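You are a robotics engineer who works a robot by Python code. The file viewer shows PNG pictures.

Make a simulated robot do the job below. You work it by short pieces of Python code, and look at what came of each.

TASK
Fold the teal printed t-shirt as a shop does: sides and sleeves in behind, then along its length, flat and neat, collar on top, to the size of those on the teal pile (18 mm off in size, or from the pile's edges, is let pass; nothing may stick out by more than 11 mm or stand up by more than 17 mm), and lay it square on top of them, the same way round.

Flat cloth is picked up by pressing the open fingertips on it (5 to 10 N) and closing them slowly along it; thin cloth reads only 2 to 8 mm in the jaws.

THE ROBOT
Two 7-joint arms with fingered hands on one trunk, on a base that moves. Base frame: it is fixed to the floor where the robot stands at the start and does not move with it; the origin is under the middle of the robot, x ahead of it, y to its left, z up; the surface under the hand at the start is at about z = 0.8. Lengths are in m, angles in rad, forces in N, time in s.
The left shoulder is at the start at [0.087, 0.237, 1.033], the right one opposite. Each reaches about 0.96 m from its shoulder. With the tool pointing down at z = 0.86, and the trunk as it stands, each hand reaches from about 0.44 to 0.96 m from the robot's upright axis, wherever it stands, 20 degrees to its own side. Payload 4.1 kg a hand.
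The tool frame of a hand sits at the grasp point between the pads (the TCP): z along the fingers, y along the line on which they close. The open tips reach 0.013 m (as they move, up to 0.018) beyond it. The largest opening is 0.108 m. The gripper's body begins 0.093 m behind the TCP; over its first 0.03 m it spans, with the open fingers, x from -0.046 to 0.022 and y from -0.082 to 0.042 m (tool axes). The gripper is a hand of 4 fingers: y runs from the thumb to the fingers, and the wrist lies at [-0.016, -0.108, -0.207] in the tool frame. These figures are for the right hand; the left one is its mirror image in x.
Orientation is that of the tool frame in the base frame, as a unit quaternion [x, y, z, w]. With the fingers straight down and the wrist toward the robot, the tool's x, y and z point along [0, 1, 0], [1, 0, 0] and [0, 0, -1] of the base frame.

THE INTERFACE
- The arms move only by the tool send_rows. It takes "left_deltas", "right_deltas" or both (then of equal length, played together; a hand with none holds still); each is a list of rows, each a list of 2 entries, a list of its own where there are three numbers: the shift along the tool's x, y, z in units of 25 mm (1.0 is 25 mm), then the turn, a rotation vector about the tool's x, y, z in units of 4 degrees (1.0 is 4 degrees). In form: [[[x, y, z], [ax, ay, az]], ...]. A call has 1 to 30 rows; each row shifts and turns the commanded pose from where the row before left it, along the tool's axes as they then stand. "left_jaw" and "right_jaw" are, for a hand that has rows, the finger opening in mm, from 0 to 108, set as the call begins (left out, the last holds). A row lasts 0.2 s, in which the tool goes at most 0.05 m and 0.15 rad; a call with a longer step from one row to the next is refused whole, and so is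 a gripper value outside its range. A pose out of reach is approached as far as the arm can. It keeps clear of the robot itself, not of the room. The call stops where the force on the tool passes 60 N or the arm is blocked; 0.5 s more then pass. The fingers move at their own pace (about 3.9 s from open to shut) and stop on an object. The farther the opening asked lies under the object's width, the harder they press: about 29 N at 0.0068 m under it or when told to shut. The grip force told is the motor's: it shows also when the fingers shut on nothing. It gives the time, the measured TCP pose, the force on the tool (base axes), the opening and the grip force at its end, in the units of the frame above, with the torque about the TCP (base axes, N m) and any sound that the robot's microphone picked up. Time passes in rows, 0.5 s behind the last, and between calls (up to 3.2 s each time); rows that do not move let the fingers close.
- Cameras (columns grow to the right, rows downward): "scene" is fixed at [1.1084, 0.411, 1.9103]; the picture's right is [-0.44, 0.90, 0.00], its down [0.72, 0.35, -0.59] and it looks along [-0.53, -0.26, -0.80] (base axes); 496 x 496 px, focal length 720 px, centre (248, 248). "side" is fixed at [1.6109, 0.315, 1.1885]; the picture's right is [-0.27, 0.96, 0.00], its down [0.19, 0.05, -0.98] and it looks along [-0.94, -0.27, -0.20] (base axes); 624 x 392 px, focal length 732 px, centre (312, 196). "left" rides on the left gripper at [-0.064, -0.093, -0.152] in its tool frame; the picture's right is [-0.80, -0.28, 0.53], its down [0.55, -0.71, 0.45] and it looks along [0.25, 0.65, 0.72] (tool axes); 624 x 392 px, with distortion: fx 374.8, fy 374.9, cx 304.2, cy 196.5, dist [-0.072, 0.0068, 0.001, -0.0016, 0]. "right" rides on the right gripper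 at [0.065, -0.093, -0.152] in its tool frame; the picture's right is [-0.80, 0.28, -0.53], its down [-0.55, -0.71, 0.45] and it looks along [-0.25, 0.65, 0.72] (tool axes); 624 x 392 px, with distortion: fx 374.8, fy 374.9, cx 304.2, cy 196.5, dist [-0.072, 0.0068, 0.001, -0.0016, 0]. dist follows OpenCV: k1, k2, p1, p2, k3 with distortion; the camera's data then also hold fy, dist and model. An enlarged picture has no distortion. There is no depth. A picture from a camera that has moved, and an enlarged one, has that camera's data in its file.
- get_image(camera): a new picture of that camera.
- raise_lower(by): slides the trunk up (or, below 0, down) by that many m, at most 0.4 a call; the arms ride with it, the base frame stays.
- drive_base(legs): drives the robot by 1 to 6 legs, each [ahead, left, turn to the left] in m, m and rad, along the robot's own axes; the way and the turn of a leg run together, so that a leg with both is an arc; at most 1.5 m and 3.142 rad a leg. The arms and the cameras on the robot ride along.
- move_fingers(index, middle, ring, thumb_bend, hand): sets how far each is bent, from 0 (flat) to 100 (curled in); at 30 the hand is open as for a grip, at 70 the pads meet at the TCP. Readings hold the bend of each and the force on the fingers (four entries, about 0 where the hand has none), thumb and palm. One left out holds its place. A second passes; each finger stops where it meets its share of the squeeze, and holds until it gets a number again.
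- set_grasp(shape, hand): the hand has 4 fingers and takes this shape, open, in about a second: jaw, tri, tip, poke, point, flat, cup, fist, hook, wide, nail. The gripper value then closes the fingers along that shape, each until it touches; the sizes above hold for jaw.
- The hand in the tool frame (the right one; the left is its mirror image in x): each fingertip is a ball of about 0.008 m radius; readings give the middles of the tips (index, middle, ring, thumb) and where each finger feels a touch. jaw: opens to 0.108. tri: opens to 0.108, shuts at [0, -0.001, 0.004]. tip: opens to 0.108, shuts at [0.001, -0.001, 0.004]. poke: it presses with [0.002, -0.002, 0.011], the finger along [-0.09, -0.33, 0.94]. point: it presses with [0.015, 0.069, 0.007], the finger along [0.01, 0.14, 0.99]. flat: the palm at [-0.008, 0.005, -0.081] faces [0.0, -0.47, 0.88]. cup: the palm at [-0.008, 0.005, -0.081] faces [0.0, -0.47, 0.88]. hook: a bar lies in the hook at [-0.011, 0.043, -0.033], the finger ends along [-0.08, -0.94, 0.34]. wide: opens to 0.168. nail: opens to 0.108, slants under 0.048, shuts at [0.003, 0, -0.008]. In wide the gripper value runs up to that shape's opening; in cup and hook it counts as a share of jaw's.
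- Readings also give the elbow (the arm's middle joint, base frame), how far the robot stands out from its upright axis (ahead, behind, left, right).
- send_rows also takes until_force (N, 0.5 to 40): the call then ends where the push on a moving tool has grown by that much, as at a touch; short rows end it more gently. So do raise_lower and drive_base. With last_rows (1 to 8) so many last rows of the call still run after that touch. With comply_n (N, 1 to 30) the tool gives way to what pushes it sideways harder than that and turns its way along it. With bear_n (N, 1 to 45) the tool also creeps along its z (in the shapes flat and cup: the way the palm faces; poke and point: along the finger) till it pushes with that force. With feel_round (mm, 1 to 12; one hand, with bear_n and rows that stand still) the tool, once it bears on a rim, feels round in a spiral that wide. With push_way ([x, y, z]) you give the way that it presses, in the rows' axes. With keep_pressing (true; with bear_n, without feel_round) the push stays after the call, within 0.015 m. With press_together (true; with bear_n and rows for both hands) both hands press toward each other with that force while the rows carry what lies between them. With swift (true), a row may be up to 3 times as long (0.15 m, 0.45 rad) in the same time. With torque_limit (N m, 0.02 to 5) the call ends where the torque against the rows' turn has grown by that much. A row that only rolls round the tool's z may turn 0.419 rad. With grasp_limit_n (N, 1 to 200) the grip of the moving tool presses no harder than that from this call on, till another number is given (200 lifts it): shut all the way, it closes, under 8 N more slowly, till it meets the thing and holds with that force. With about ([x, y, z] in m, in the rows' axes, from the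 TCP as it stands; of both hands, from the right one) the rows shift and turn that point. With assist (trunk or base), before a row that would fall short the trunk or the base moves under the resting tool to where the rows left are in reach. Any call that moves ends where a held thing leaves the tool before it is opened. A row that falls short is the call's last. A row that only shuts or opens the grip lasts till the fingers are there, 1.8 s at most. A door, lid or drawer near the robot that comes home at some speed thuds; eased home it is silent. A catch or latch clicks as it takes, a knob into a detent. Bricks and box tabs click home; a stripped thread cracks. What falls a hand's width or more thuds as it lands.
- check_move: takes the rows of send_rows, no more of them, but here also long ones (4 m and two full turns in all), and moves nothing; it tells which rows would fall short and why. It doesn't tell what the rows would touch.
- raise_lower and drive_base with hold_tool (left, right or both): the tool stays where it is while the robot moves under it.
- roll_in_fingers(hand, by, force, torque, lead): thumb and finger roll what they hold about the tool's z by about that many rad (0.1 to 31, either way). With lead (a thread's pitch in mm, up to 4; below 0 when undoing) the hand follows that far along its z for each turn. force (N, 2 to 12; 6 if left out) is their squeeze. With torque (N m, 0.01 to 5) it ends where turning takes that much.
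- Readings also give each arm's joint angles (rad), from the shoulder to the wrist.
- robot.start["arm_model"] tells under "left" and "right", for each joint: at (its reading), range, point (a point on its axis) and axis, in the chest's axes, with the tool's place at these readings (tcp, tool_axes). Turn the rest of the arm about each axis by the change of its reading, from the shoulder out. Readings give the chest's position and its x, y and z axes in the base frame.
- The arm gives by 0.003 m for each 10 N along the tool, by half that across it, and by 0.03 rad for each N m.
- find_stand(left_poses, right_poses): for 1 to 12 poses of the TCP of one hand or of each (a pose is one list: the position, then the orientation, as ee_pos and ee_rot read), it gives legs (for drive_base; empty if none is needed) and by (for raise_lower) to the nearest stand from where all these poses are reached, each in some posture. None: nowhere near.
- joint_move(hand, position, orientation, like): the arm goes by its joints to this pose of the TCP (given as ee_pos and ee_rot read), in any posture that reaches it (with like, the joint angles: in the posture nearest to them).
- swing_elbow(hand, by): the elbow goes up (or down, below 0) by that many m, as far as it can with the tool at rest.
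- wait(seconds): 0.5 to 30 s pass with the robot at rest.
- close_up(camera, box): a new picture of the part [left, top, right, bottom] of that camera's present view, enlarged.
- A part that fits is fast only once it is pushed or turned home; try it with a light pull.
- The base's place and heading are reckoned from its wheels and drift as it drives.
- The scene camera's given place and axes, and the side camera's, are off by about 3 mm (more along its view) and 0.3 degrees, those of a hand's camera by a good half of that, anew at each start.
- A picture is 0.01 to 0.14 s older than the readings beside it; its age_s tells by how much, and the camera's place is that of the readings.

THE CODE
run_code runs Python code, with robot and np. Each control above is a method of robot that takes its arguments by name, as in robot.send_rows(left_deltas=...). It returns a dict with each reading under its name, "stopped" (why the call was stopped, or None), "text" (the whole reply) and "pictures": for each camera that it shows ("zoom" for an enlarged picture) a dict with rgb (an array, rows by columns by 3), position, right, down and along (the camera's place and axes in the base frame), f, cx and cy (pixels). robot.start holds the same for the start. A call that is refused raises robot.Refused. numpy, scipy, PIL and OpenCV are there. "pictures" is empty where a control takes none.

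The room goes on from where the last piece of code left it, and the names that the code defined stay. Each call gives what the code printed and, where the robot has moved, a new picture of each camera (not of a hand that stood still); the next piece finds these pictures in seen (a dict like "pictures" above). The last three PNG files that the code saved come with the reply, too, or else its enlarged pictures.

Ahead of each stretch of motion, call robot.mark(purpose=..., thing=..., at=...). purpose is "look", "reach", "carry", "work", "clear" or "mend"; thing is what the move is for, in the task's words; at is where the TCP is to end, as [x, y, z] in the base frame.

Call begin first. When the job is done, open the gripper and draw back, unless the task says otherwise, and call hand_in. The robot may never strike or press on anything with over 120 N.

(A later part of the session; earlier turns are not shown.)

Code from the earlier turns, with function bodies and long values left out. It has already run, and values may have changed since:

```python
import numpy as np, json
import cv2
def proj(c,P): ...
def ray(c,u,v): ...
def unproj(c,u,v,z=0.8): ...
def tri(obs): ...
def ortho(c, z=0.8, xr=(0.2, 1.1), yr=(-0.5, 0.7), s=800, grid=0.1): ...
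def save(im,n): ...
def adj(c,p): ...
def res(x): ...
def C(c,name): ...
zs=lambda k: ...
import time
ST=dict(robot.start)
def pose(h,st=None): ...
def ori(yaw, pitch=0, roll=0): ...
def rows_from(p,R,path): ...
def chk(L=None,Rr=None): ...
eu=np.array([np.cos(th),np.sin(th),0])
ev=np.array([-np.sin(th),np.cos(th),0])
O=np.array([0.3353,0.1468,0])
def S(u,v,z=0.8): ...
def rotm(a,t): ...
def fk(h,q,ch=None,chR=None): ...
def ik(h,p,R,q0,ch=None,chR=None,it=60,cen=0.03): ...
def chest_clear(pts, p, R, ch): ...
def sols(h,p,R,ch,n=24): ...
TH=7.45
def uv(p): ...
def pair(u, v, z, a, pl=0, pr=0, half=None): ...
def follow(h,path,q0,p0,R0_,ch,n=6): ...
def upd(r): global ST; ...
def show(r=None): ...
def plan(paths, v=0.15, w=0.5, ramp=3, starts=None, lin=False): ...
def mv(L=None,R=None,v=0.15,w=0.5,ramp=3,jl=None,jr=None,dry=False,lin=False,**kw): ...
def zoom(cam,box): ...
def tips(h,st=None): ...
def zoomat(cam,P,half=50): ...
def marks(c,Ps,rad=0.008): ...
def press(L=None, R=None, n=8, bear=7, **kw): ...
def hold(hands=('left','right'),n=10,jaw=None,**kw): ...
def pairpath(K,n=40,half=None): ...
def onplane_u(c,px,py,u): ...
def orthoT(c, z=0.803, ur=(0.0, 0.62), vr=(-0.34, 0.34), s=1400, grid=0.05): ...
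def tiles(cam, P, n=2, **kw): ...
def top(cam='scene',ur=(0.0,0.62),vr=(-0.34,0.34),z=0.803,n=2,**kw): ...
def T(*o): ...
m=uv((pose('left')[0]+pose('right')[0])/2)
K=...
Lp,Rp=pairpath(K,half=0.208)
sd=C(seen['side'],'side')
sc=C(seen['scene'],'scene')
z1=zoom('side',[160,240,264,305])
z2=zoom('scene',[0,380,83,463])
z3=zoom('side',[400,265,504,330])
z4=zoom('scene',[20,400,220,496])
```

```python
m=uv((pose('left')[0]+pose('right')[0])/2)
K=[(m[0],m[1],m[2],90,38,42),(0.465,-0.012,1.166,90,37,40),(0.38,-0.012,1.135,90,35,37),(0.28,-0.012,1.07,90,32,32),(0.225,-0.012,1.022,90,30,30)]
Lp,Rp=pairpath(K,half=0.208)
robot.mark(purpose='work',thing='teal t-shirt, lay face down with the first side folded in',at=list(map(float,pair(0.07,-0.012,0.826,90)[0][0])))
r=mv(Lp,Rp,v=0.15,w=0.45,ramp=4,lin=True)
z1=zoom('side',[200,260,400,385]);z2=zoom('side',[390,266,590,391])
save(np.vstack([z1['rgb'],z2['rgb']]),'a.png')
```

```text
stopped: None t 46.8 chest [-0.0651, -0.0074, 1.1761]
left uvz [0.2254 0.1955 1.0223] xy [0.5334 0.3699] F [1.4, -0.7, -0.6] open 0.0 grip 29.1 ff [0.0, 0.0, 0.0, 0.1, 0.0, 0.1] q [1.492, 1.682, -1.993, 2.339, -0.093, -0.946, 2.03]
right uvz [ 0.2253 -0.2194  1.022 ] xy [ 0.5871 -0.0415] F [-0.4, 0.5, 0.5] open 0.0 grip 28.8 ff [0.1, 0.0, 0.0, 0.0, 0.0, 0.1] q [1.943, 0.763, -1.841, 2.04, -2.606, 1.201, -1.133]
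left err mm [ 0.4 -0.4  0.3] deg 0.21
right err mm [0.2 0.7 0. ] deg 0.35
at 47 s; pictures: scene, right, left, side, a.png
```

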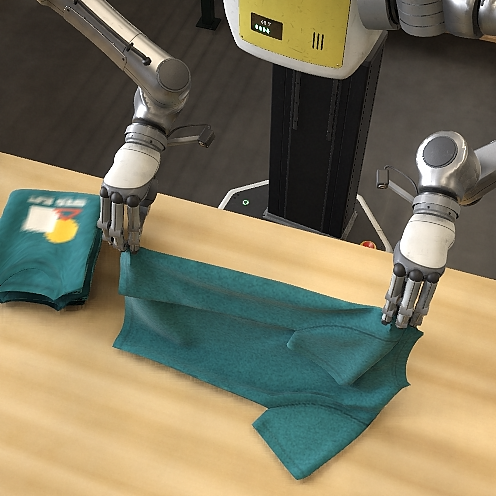

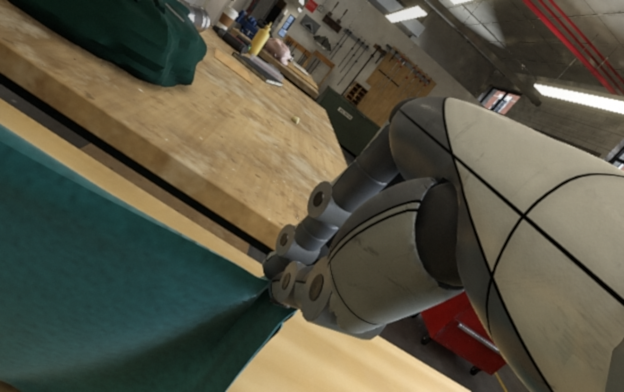

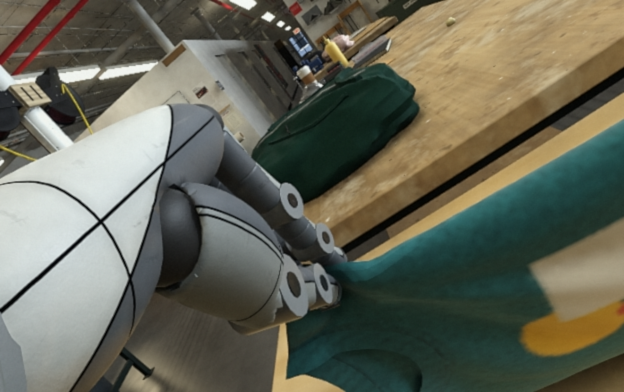

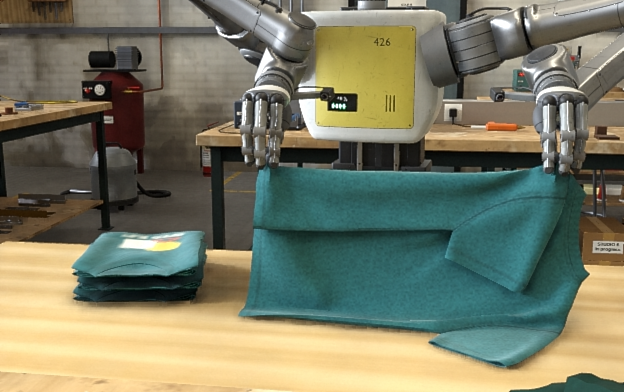

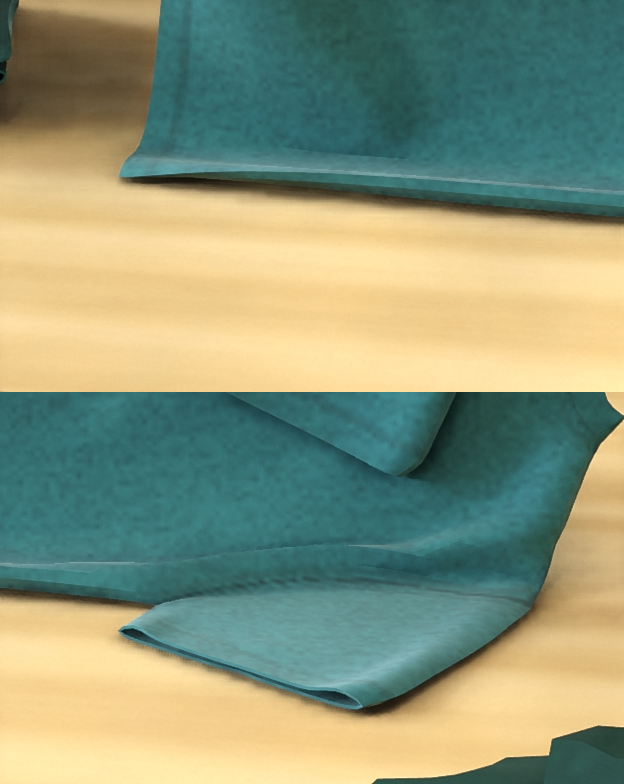

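```python
m=uv((pose('left')[0]+pose('right')[0])/2)
K=[(m[0],m[1],m[2],90,30,30),(0.15,-0.012,0.955,90,26,26),(0.095,-0.012,0.875,90,22,22),(0.065,-0.012,0.826,90,20,20)]
Lp,Rp=pairpath(K,half=0.208)
pl=mv(Lp,Rp,v=0.12,w=0.45,ramp=4,lin=True,dry=True)
```

```text
15 rows; every row is in reach
left fingertips at the last pose, as now bent (base frame): [[0.383, 0.34, 0.822], [0.378, 0.362, 0.821], [0.371, 0.377, 0.826], [0.369, 0.348, 0.819]]
right fingertips at the last pose, as now bent (base frame): [[0.429, -0.053, 0.823], [0.433, -0.071, 0.822], [0.432, -0.089, 0.826], [0.423, -0.062, 0.821]]
at 47 s; pictures: scene, side
```

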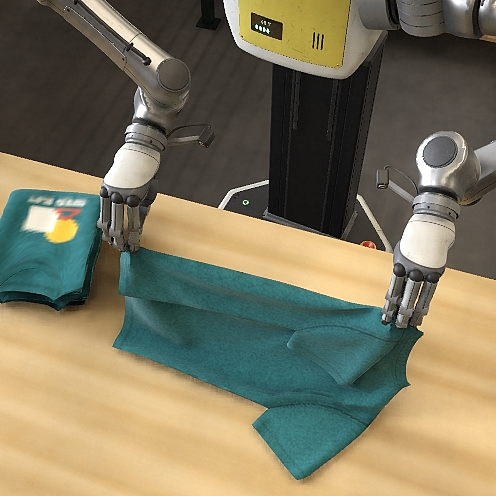

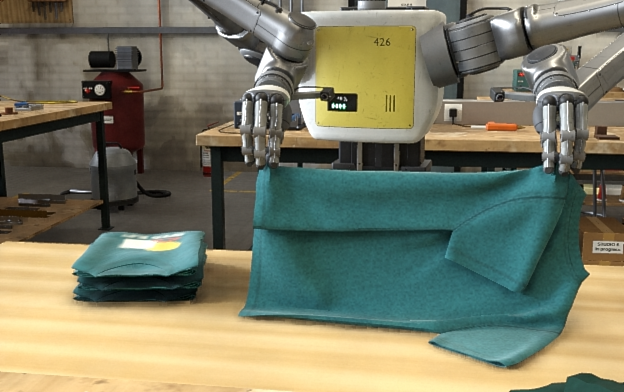

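```python
r=mv(Lp,Rp,v=0.12,w=0.45,ramp=4,lin=True)
z7=zoom('side',[215,255,415,380]);z8=zoom('side',[390,255,590,380])
save(np.vstack([z7['rgb'],z8['rgb']]),'b.png');save(top(ur=(-0.05,0.5)),'a.png')
```

```text
stopped: None t 50.5 chest [-0.0657, -0.0074, 1.1761]
left uvz [0.0649 0.1964 0.8258] xy [0.3742 0.35  ] F [-0.1, -0.6, 0.8] open 0.0 grip 29.0 ff [0.0, 0.1, 0.0, 0.0, 0.0, 0.0] q [1.018, 1.532, -2.169, 2.395, -0.581, -1.215, 2.295]
right uvz [ 0.0644 -0.2192  0.8262] xy [ 0.4276 -0.0622] F [0.0, -0.1, 0.1] open 0.0 grip 29.2 ff [0.1, 0.1, 0.1, 0.0, 0.0, 0.0] q [1.599, 0.532, -1.965, 2.281, -2.841, 1.593, -0.859]
left err mm [-0.1  0.4 -0.2] deg 0.36
right err mm [-0.7  0.7  0.2] deg 0.24
at 50 s; pictures: scene, right, left, side, b.png, a.png
```

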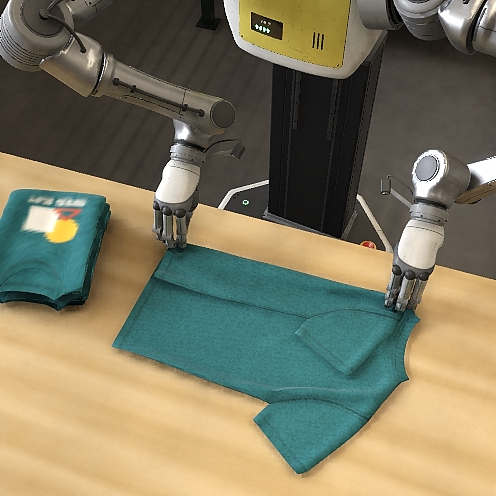

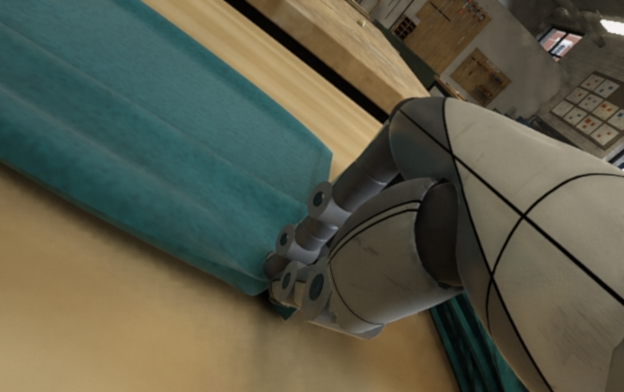

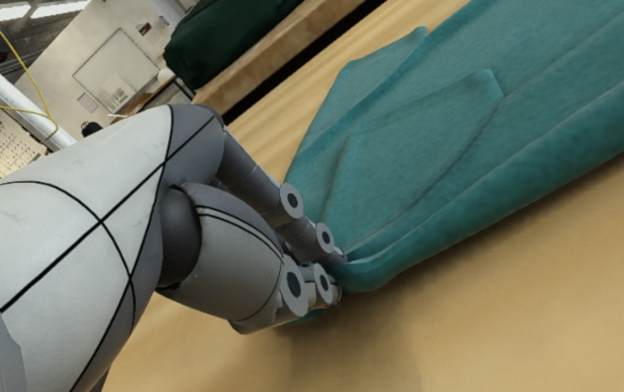

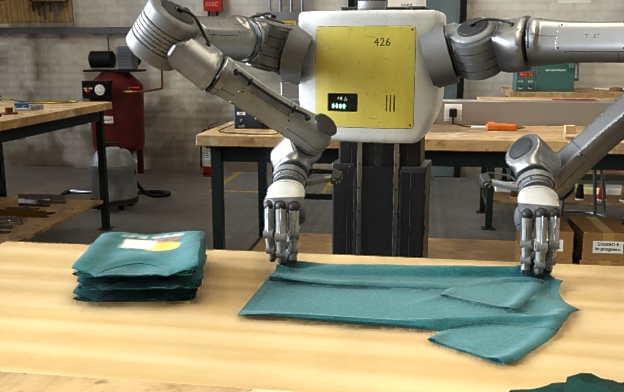

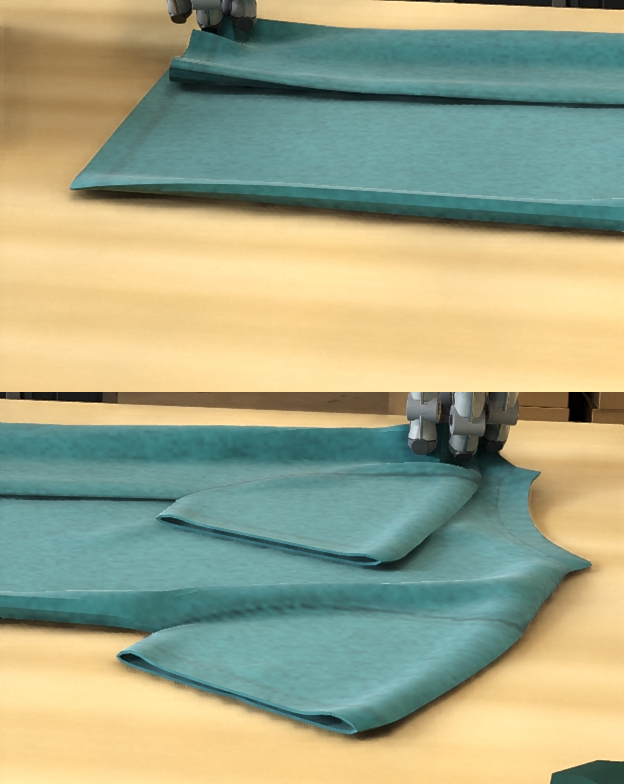

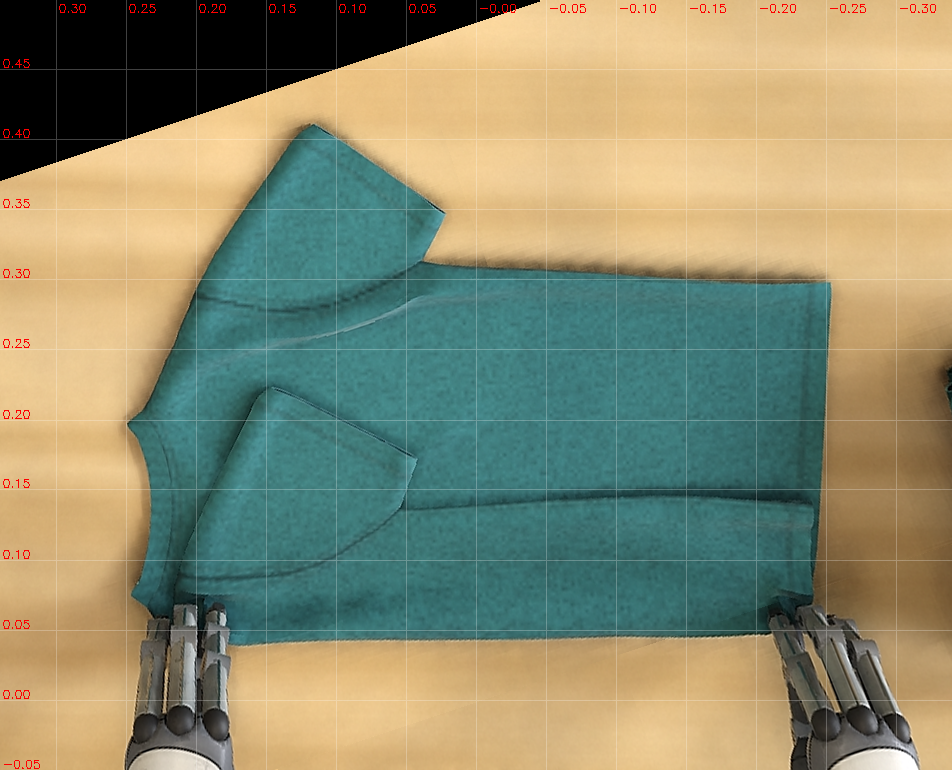

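```python
robot.mark(purpose='clear',thing='teal t-shirt, let go of the first fold',at=list(map(float,pose('left')[0]+[0.03,0,0.08])))
r=hold(n=6,jaw=36)
pL,RL=pose('left');pR,RR=pose('right')
up=np.array([0,0,1.])
r=mv([(pL+0.035*up-0.004*eu,RL),(pL+0.085*up+0.04*eu,ori(TH,14))],[(pR+0.035*up-0.004*eu,RR),(pR+0.085*up+0.04*eu,ori(TH,14))],v=0.1,ramp=2)
z7=zoom('side',[215,245,415,370]);z8=zoom('side',[390,245,590,370])
save(np.vstack([z7['rgb'],z8['rgb']]),'b.png');save(top(ur=(-0.05,0.5)),'a.png')
```

```text
stopped: None t 52.5 chest [-0.0658, -0.0074, 1.1761]
left uvz [0.065  0.1967 0.8259] xy [0.3742 0.3503] F [-0.4, -0.3, 1.0] open 0.036 grip 0.1 ff [0.0, 0.0, 0.1, 0.1, 0.0, 0.1] q [1.018, 1.534, -2.169, 2.395, -0.579, -1.215, 2.295]
right uvz [ 0.0646 -0.2191  0.8265] xy [ 0.4278 -0.0621] F [0.2, -0.3, -0.2] open 0.036 grip 0.1 ff [0.0, 0.1, 0.0, 0.0, 0.0, 0.0] q [1.599, 0.532, -1.965, 2.281, -2.84, 1.592, -0.859]
stopped: None t 54.5 chest [-0.0658, -0.0075, 1.1754]
left uvz [0.1044 0.1967 0.9114] xy [0.4133 0.3554] F [-2.9, -0.9, 0.5] open 0.036 grip 0.1 ff [0.1, 0.0, 0.1, 0.0, 0.1, 0.0] q [1.41, 1.7, -2.231, 2.505, -0.168, -1.002, 2.077]
right uvz [ 0.1048 -0.2194  0.9111] xy [ 0.4677 -0.0572] F [-0.9, -0.4, -1.6] open 0.036 grip 0.1 ff [0.0, 0.0, 0.0, 0.0, 0.1, 0.1] q [1.812, 0.702, -1.861, 2.22, -2.517, 1.297, -1.038]
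left err mm [-0.6 -0.1  0.5] deg 0.46
right err mm [ 0.2 -0.3 -0.4] deg 0.25
at 54 s; pictures: scene, right, left, side, b.png, a.png
```

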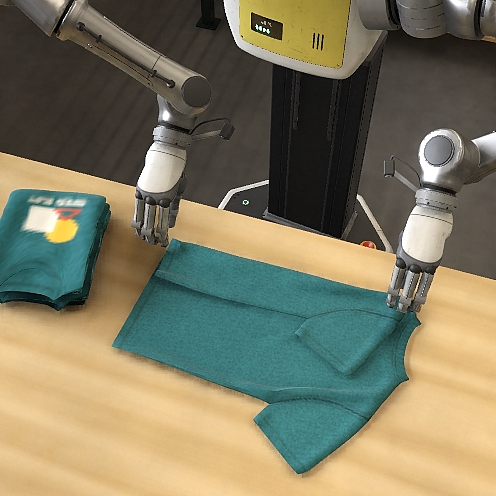

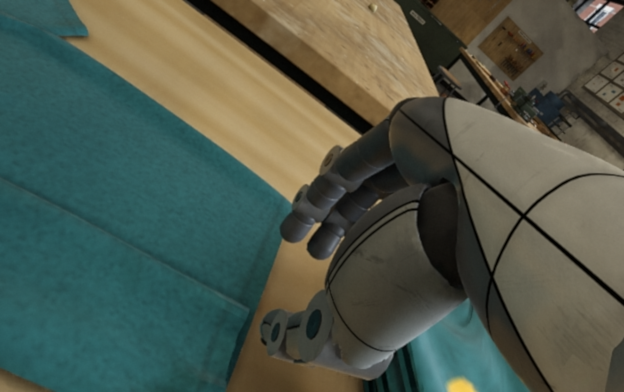

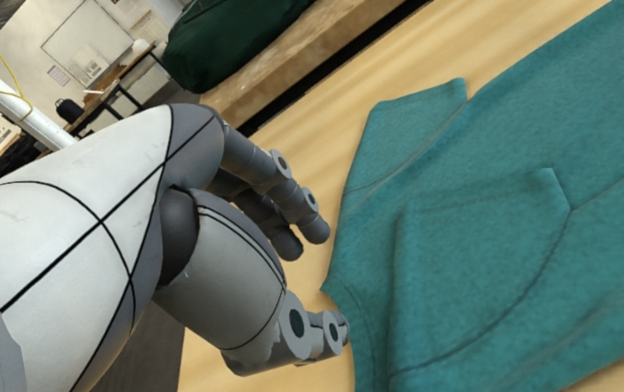

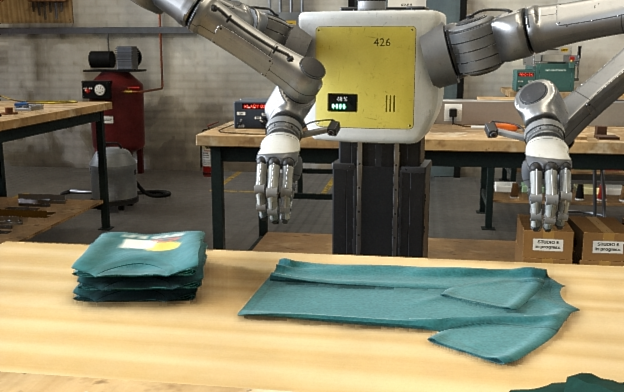

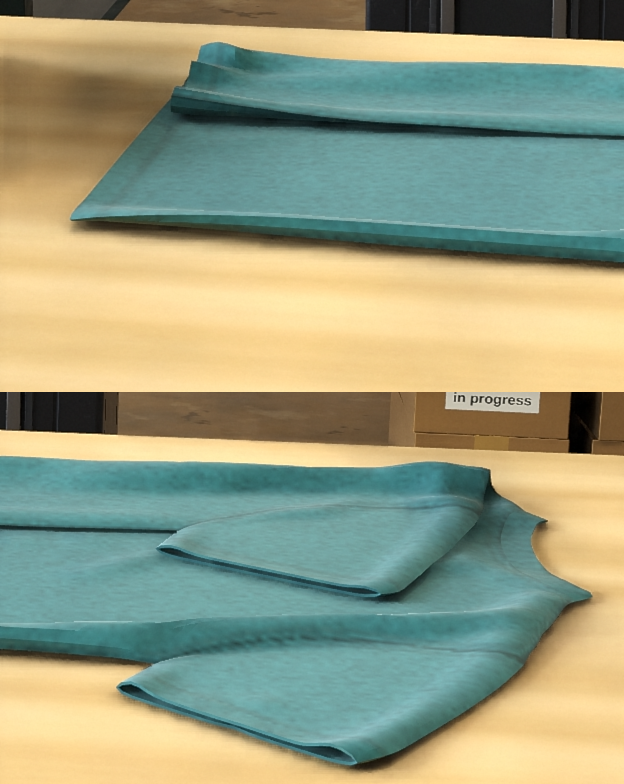

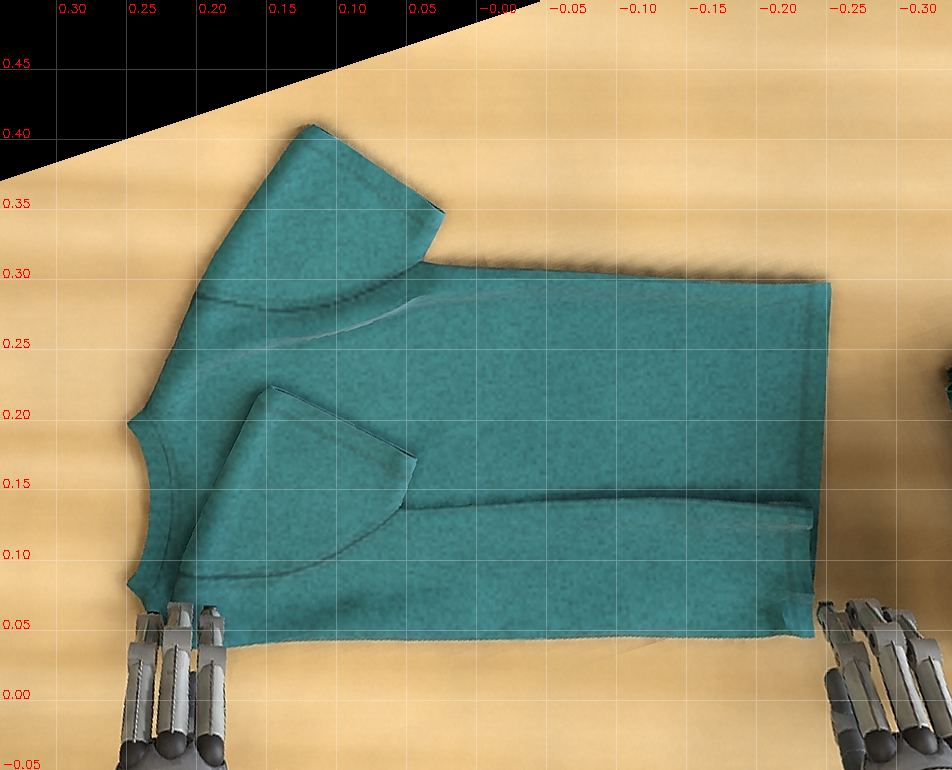

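```python
a1=zoom('side',[232,250,336,315]);a2=zoom('scene',[125,225,208,308]);a3=zoom('right',[120,180,340,392])
a4=zoom('side',[490,255,594,320]);a5=zoom('scene',[350,290,433,373])
save(np.vstack([a1['rgb'],a4['rgb']]),'a.png');save(np.vstack([a2['rgb'],a5['rgb']]),'b.png');save(a3['rgb'],'c.png')
print(a3['rgb'].shape)
```

```text
(388, 624, 3)
at 54 s; pictures: a.png, b.png, c.png
```

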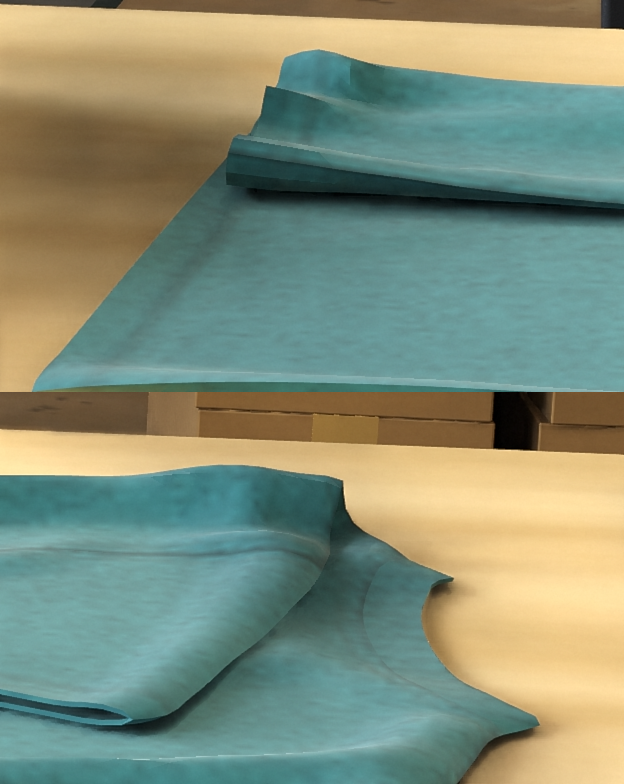

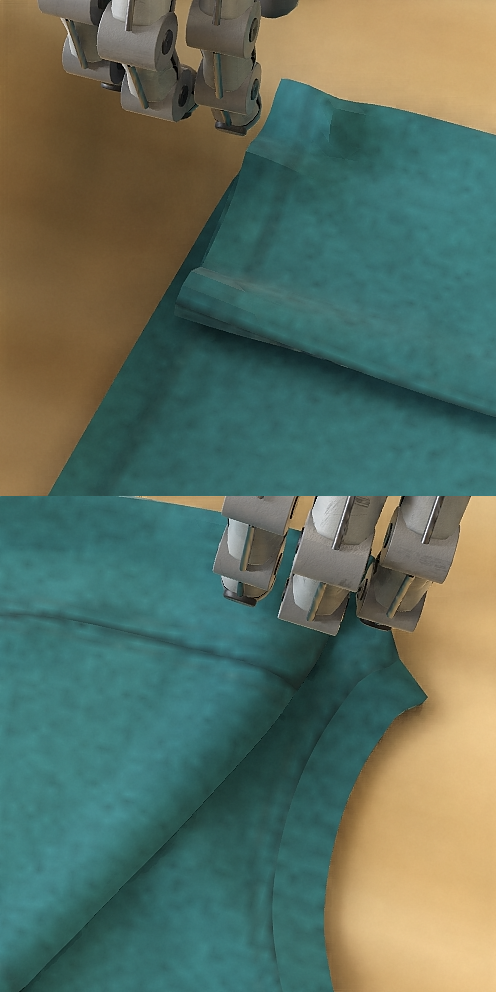

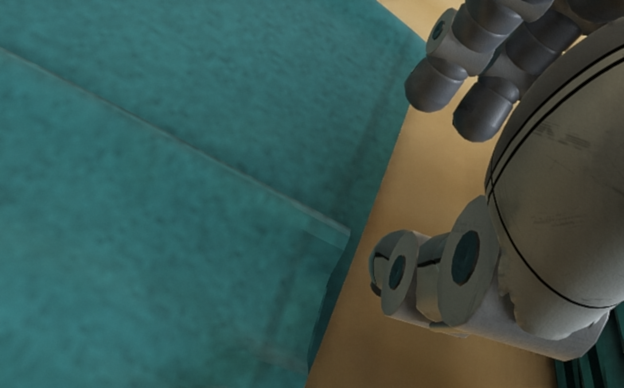

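```python
print(T((a1,286,57),(a2,281,80)));print(T((a1,266,87),(a2,245,152)));print(T((a1,232,138),(a2,190,270),(a3,350,232)));print(T((a1,226,172),(a2,176,314)))
def grab(cam,P,n=2):
    c=C(robot.get_image(camera=cam)['pictures'][cam],cam);H,W=c['rgb'].shape[:2];P=np.array(P)
    if cam in('left','right'):
        l,t,rr,bb=0,0,W,H
    else:
        q=proj(c,P);l,t=np.clip(q.min(0),0,None);rr,bb=np.minimum(q.max(0),[W,H])
    nx=n;ny=max(1,int(np.ceil(n*(bb-t)/H/((rr-l)/W)-0.2)));out=[]
    for i in range(nx):
        for j in range(ny):
            out.append(zoom(cam,[max(0,l+(rr-l)*i/nx-5),max(0,t+(bb-t)*j/ny-5),min(W,l+(rr-l)*(i+1)/nx+5),min(H,t+(bb-t)*(j+1)/ny+5)]))
    return out
def warp(cs,P):
    out=np.zeros(P.shape[:2]+(3,),np.float32);ok=np.zeros(P.shape[:2],bool)
    for c in cs:
        q=proj(c,P).astype(np.float32);H,W=c['rgb'].shape[:2]
        m=(q[...,0]>2)&(q[...,0]<W-2)&(q[...,1]>2)&(q[...,1]<H-2)&~ok
        if not m.any(): continue
        if 'sm' not in c: c['sm']=cv2.GaussianBlur(c['rgb'].astype(np.float32),(0,0),0.9)
        out[m]=cv2.remap(c['sm'],q[...,0]-.5,q[...,1]-.5,cv2.INTER_LINEAR)[m];ok|=m
    return out,ok
def heightmap(views,grid,zs,win=7):
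    # grid: HxWx3 base-frame points with z=0 ; plane sweep with normalised correlation
    sc=[]
    for z in zs:
        P=grid+[0,0,z];F=[]
        for cs in views:
            im,ok=warp(cs,P);g=np.log(im[...,1]+5)
            teal=ok&(im[...,1]>im[...,0]*1.15)
            hp=cv2.GaussianBlur(g,(0,0),1.0)-cv2.GaussianBlur(g,(0,0),3.5)
            hp=np.clip(hp,-0.03,0.03)*teal
            F.append((hp,teal.astype(np.float32),cv2.GaussianBlur(hp*hp,(0,0),win)))
        s=0
        for i in range(len(F)):
            for j in range(i):
                w=cv2.GaussianBlur(F[i][1]*F[j][1],(0,0),win)
                s=s+w*cv2.GaussianBlur(F[i][0]*F[j][0],(0,0),win)/np.sqrt(F[i][2]*F[j][2]+1e-11)
        sc.append(s)
    sc=np.array(sc);k=sc.argmax(0);return np.array(zs)[k],sc.max(0),sc
def gridT(ur,vr,s=1000,o=None,e1=None,e2=None):
    o=O if o is None else o;e1=eu if e1 is None else e1;e2=ev if e2 is None else e2
    U=ur[1]-(np.arange(int(round((ur[1]-ur[0])*s)))+.5)/s;V=vr[1]-(np.arange(int(round((vr[1]-vr[0])*s)))+.5)/s;VV,UU=np.meshgrid(V,U)
    return o+UU[...,None]*e1+VV[...,None]*e2
def hshow(Hm,conf,ur,vr,z0=0.797,span=0.04,thr=0.3,k=1.6,step=0.025):
    im=cv2.applyColorMap(np.uint8(np.clip((Hm-z0)/span,0,1)*255),cv2.COLORMAP_TURBO)[...,::-1].copy();im[conf<thr]=90
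    im=cv2.resize(im,None,fx=k,fy=k,interpolation=cv2.INTER_NEAREST);s=Hm.shape[0]/(ur[1]-ur[0])
    for u in np.arange(np.ceil(ur[0]/step)*step,ur[1],step):
        for v in np.arange(np.ceil(vr[0]/step)*step,vr[1],step):
            i,j=int((ur[1]-u)*s),int((vr[1]-v)*s)
            if i<Hm.shape[0] and j<Hm.shape[1] and conf[i,j]>thr: cv2.putText(im,'%d'%round((Hm[i,j]-z0)*1000),(int(j*k)-7,int(i*k)+4),0,0.38,(255,255,255),1)
    for u in np.arange(np.ceil(ur[0]/.05)*.05,ur[1],.05): cv2.putText(im,'%.2f'%u,(0,int((ur[1]-u)*s*k)+4),0,0.38,(0,0,0),1)
    for v in np.arange(np.ceil(vr[0]/.05)*.05,vr[1],.05): cv2.putText(im,'%.2f'%v,(int((vr[1]-v)*s*k)-14,10),0,0.38,(0,0,0),1)
    return im
ur,vr=(0.0,0.44),(-0.29,0.29)
box=[S(u,v,z) for u in ur for v in vr for z in(0.8,0.84)]
t=time.time()
V=[grab('scene',box,2),grab('side',box,3),grab('left',box,2),grab('right',box,2)]
print(time.time()-t)
Hm,conf,_=heightmap(V,gridT(ur,vr),np.arange(0.792,0.84,0.001));print(time.time()-t)
save(hshow(Hm,conf,ur,vr),'a.png')
```

```text
(array([ 0.0546, -0.2368,  0.8167]), [array([-0.5, -0.3]), array([0.7, 0.2])])
(array([ 0.0845, -0.2369,  0.8164]), [array([-0.5, -0.3]), array([0.6, 0.2])])
(array([ 0.1378, -0.2346,  0.8203]), [array([ 4.8, -9.4]), array([-4.2,  9. ]), array([-0.9,  5.3])])
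(array([ 0.1445, -0.2363,  0.8098]), [array([ 0.5, -0. ]), array([-0.2, -0.1])])
7.450422286987305
17.019325017929077
at 54 s; pictures: a.png
```

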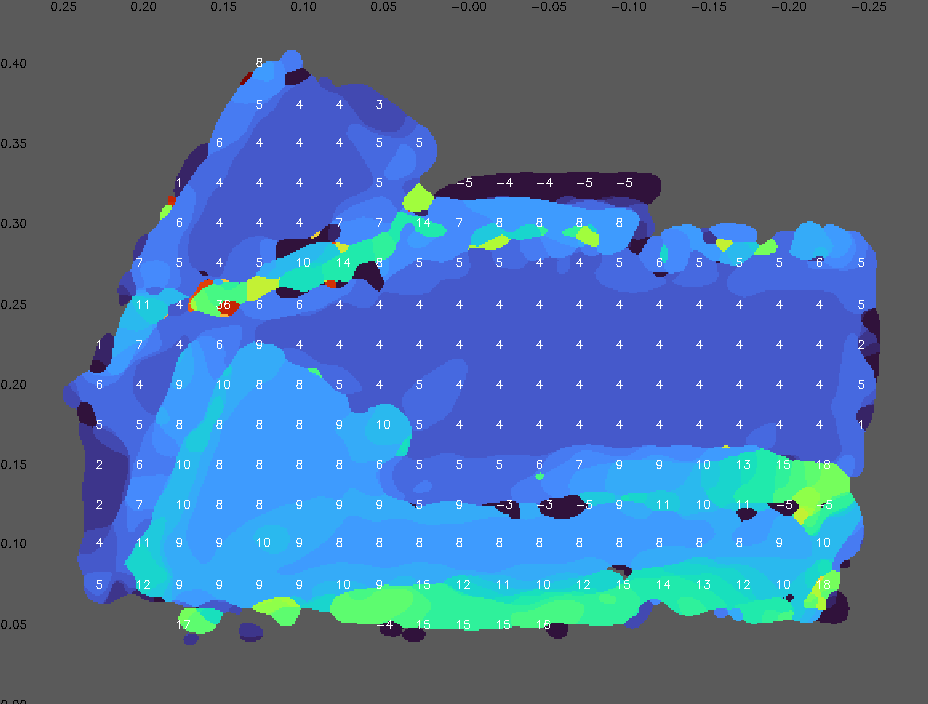

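```python
gL=(S(0.398,0.100,0.826),ori(TH));gR=(S(0.299,-0.228,0.826),ori(TH))
Lp=[(S(0.33,0.12,0.885),ori(TH,4)),gL];Rp=[(S(0.25,-0.226,0.885),ori(TH,4)),gR]
pl=mv(Lp,Rp,v=0.18,w=0.5,dry=True)
robot.mark(purpose='reach',thing='teal t-shirt, far cuff and far hem corner',at=list(map(float,gL[0])))
r=mv(Lp,Rp,v=0.18,w=0.5,jl=40,jr=40)
def flat(h):
    t=tips(h).copy();t[:,2]=0.802;return t
zl=zoom('left',[170,160,450,392]);zr=zoom('right',[174,160,454,392])
save(np.vstack([marks(zl,flat('left'),0.003),marks(zr,flat('right'),0.003)]),'a.png')
```

```text
13 rows; every row is in reach
left fingertips at the last pose, as now bent (base frame): [[0.745, 0.292, 0.822], [0.742, 0.311, 0.822], [0.74, 0.328, 0.826], [0.691, 0.296, 0.823]]
right fingertips at the last pose, as now bent (base frame): [[0.686, -0.028, 0.82], [0.688, -0.047, 0.821], [0.691, -0.064, 0.825], [0.635, -0.046, 0.822]]
stopped: None t 57.6 chest [-0.0636, -0.008, 1.1757]
left uvz [0.3985 0.0994 0.8269] xy [0.7176 0.297 ] F [-0.2, 0.4, -2.9] open 0.0391 grip 0.0 ff [0.0, 0.0, 0.0, 0.0, 0.0, 0.0] q [1.553, 0.915, -2.173, 1.485, 0.808, -0.515, 1.714]
right uvz [ 0.2989 -0.2278  0.8257] xy [ 0.6612 -0.0403] F [-0.3, 0.0, -0.7] open 0.0394 grip 0.1 ff [0.0, 0.0, 0.0, 0.1, 0.1, 0.1] q [1.665, 0.524, -1.958, 1.255, -1.916, 0.66, -1.85]
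left err mm [ 0.6 -0.6  0.9] deg 0.36
right err mm [-0.1  0.2 -0.3] deg 0.18
at 58 s; pictures: scene, right, left, side, a.png
```

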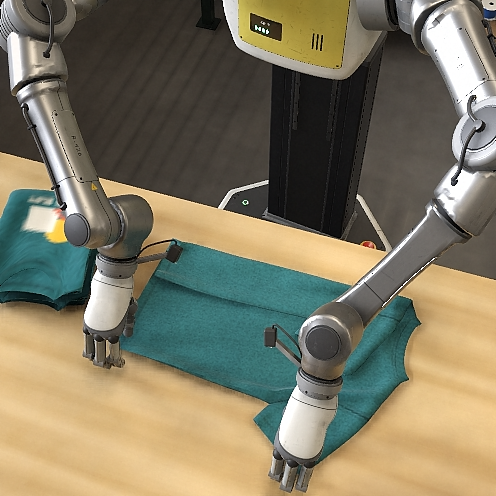

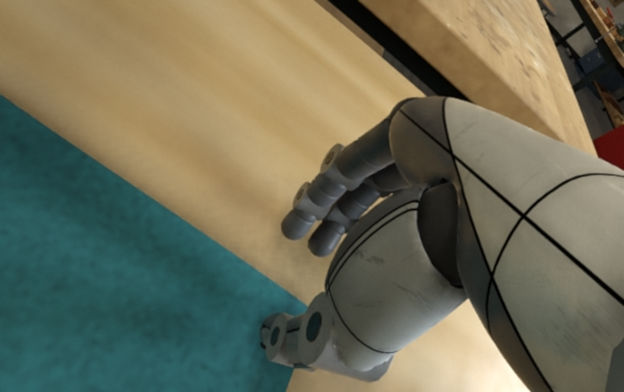

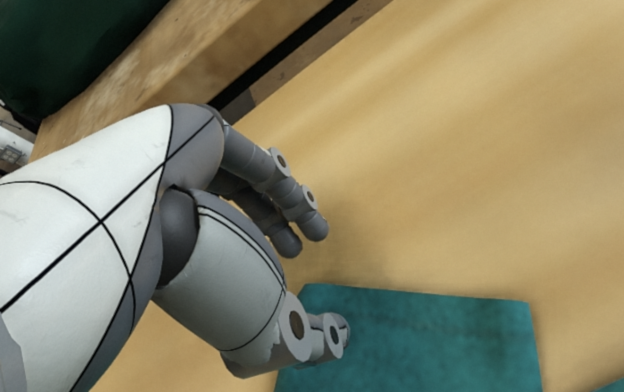

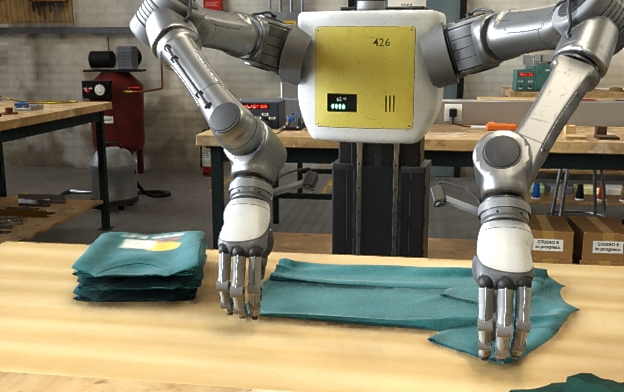

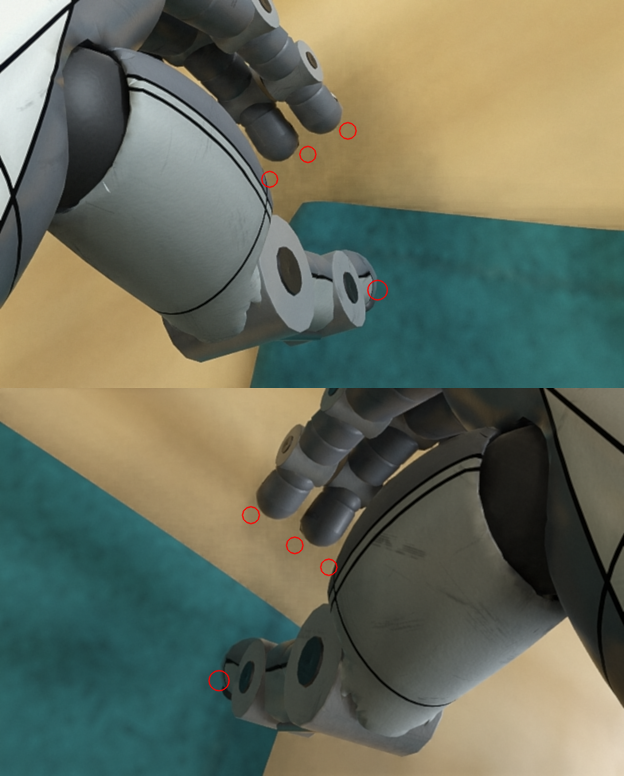

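```python
r=press((S(0.398,0.100,0.820),ori(TH)),(S(0.299,-0.228,0.820),ori(TH)),n=4,bear=7)
r=hold(n=9,jaw=0,bear_n=7)
print(ST['left_fingertips'],ST['right_fingertips'])
zl=zoom('left',[200,180,480,356]);zr=zoom('right',[144,180,424,356])
save(np.vstack([zl['rgb'],zr['rgb']]),'b.png');save(top(ur=(0,0.5)),'a.png')
```

```text
stopped: None t 59.3 chest [-0.0658, -0.0085, 1.1758]
left uvz [0.399  0.0999 0.8126] xy [0.718  0.2976] F [-0.2, -0.9, 8.6] open 0.041 grip 0.0 ff [0.9, 0.0, 0.0, 0.0, 0.0, 0.0] q [1.525, 0.888, -2.169, 1.443, 0.829, -0.506, 1.696]
right uvz [ 0.2988 -0.2282  0.8141] xy [ 0.6612 -0.0407] F [1.1, 0.8, 8.2] open 0.0384 grip 0.0 ff [0.1, 0.0, 0.1, 0.0, 0.0, 0.1] q [1.642, 0.51, -1.958, 1.227, -1.92, 0.649, -1.857]
stopped: None t 63.2 chest [-0.066, -0.0085, 1.1757]
left uvz [0.3984 0.0997 0.8117] xy [0.7174 0.2973] F [-2.1, -1.0, 6.4] open 0.0 grip 29.3 ff [0.1, 0.1, 0.0, 0.0, 0.0, 0.0] q [1.522, 0.888, -2.166, 1.445, 0.822, -0.51, 1.7]
right uvz [ 0.2989 -0.2283  0.8134] xy [ 0.6613 -0.0408] F [-1.1, 0.2, 7.6] open 0.0 grip 28.6 ff [0.0, 0.1, 0.1, 0.0, 0.1, 0.0] q [1.641, 0.508, -1.958, 1.225, -1.923, 0.648, -1.854]
[[-0.0088, -0.0028, 0.0035], [0.0104, -0.0011, 0.0032], [0.0269, -0.0001, 0.0004], [-0.0014, -0.0123, 0.0026]] [[0.0078, -0.0022, 0.0026], [-0.0073, -0.001, 0.0039], [-0.0274, 0.0, 0.0015], [0.0004, -0.015, 0.0028]]
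at 63 s; pictures: scene, right, left, side, b.png, a.png
```

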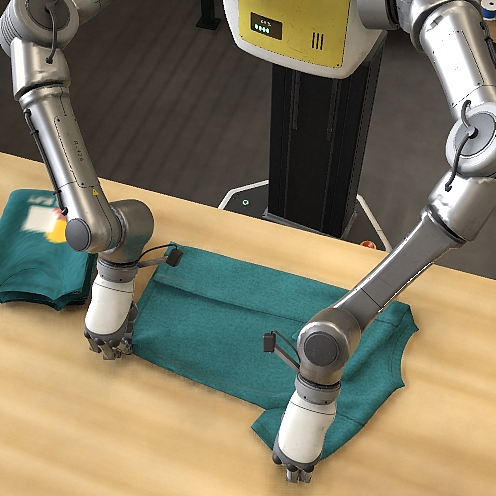

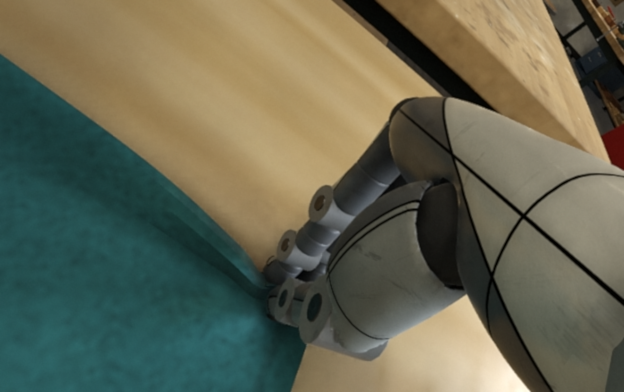

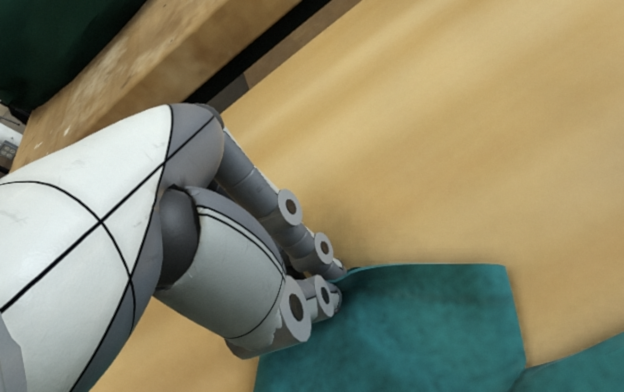

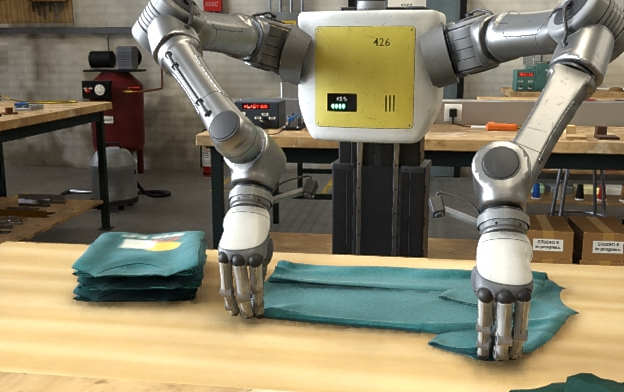

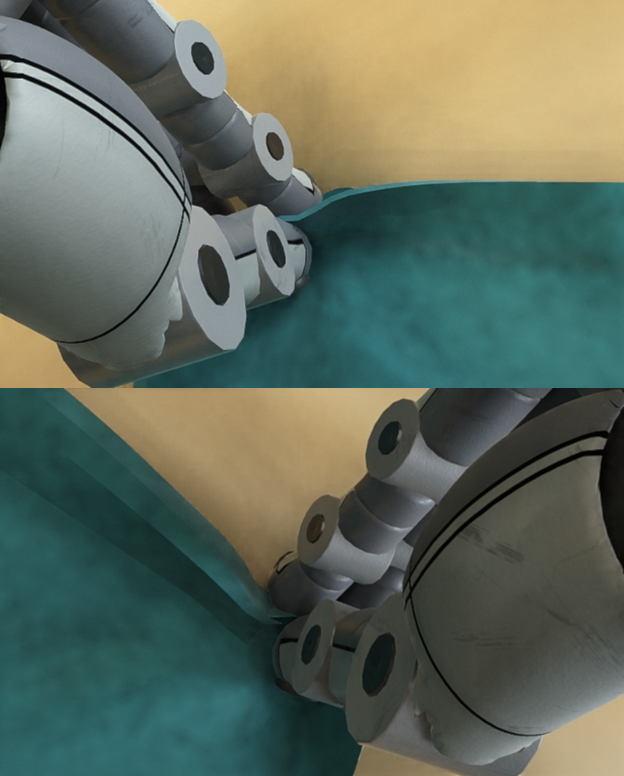

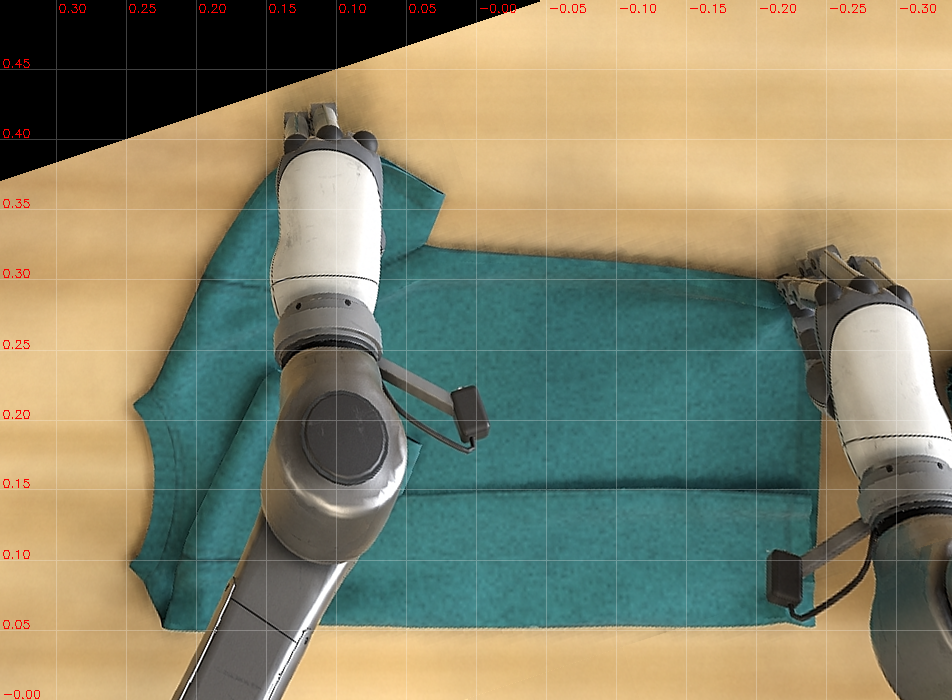

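```python
def arc(h,uend,zend,H,pitch,n=24,vend=None):
    p=uv(pose(h)[0]);out=[];vend=p[1] if vend is None else vend
    for t in np.linspace(0,1,n+1)[1:]:
        f=np.pi*t;c=(1-np.cos(f))/2
        out.append((S(p[0]+(uend-p[0])*c,p[1]+(vend-p[1])*c,p[2]+(zend-p[2])*c+H*np.sin(f)),ori(TH,pitch*(3*t*t-2*t**3))))
    return out
Lp=arc('left',0.118,0.833,0.105,30);Rp=arc('right',0.218,0.830,0.030,30)
pl=mv(Lp,Rp,v=0.1,w=0.4,ramp=3,lin=True,dry=True)
```

```text
23 rows; every row is in reach
left fingertips at the last pose, as now bent (base frame): [[0.439, 0.254, 0.823], [0.439, 0.273, 0.824], [0.436, 0.289, 0.827], [0.43, 0.26, 0.819]]
right fingertips at the last pose, as now bent (base frame): [[0.58, -0.043, 0.822], [0.583, -0.059, 0.821], [0.585, -0.078, 0.824], [0.57, -0.053, 0.815]]
at 63 s; pictures: scene, side
```

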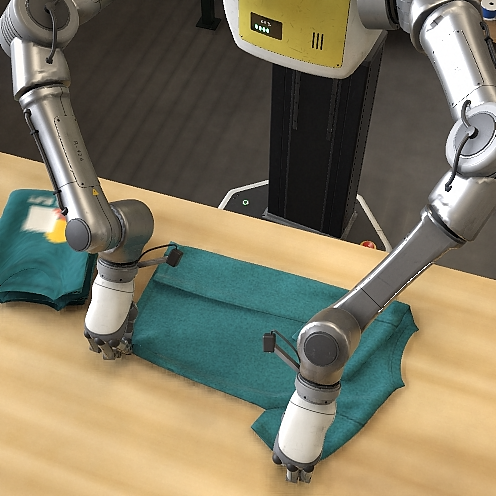

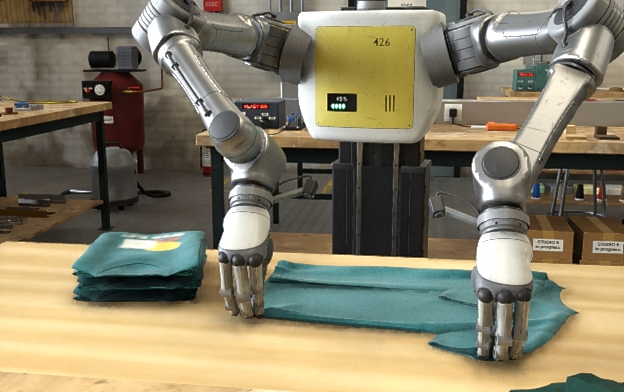

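```python
robot.mark(purpose='work',thing='teal t-shirt, fold the second side and sleeve in',at=list(map(float,Lp[-1][0])))
r=mv(Lp,Rp,v=0.1,w=0.4,ramp=3,lin=True)
z7=zoom('side',[215,245,415,370]);z8=zoom('side',[390,245,590,370])
save(np.vstack([z7['rgb'],z8['rgb']]),'b.png');save(top(ur=(-0.02,0.4)),'a.png')
```

```text
stopped: None t 68.5 chest [-0.065, -0.0075, 1.1759]
left uvz [0.1174 0.1003 0.8271] xy [0.4387 0.2615] F [-0.6, 0.0, -0.5] open 0.0 grip 28.8 ff [0.0, 0.1, 0.0, 0.1, 0.1, 0.0] q [1.08, 1.171, -2.149, 2.323, -0.501, -1.573, 2.306]
right uvz [ 0.2172 -0.2282  0.8256] xy [ 0.5803 -0.0513] F [-2.2, 0.7, -0.7] open 0.0 grip 28.7 ff [0.1, 0.1, 0.1, 0.1, 0.0, 0.1] q [1.864, 0.265, -2.36, 1.876, -2.861, 1.271, -0.459]
left err mm [-0.7  0.6 -5.9] deg 0.2
right err mm [-0.8 -0.  -4.4] deg 0.33
at 68 s; pictures: scene, right, left, side, b.png, a.png
```

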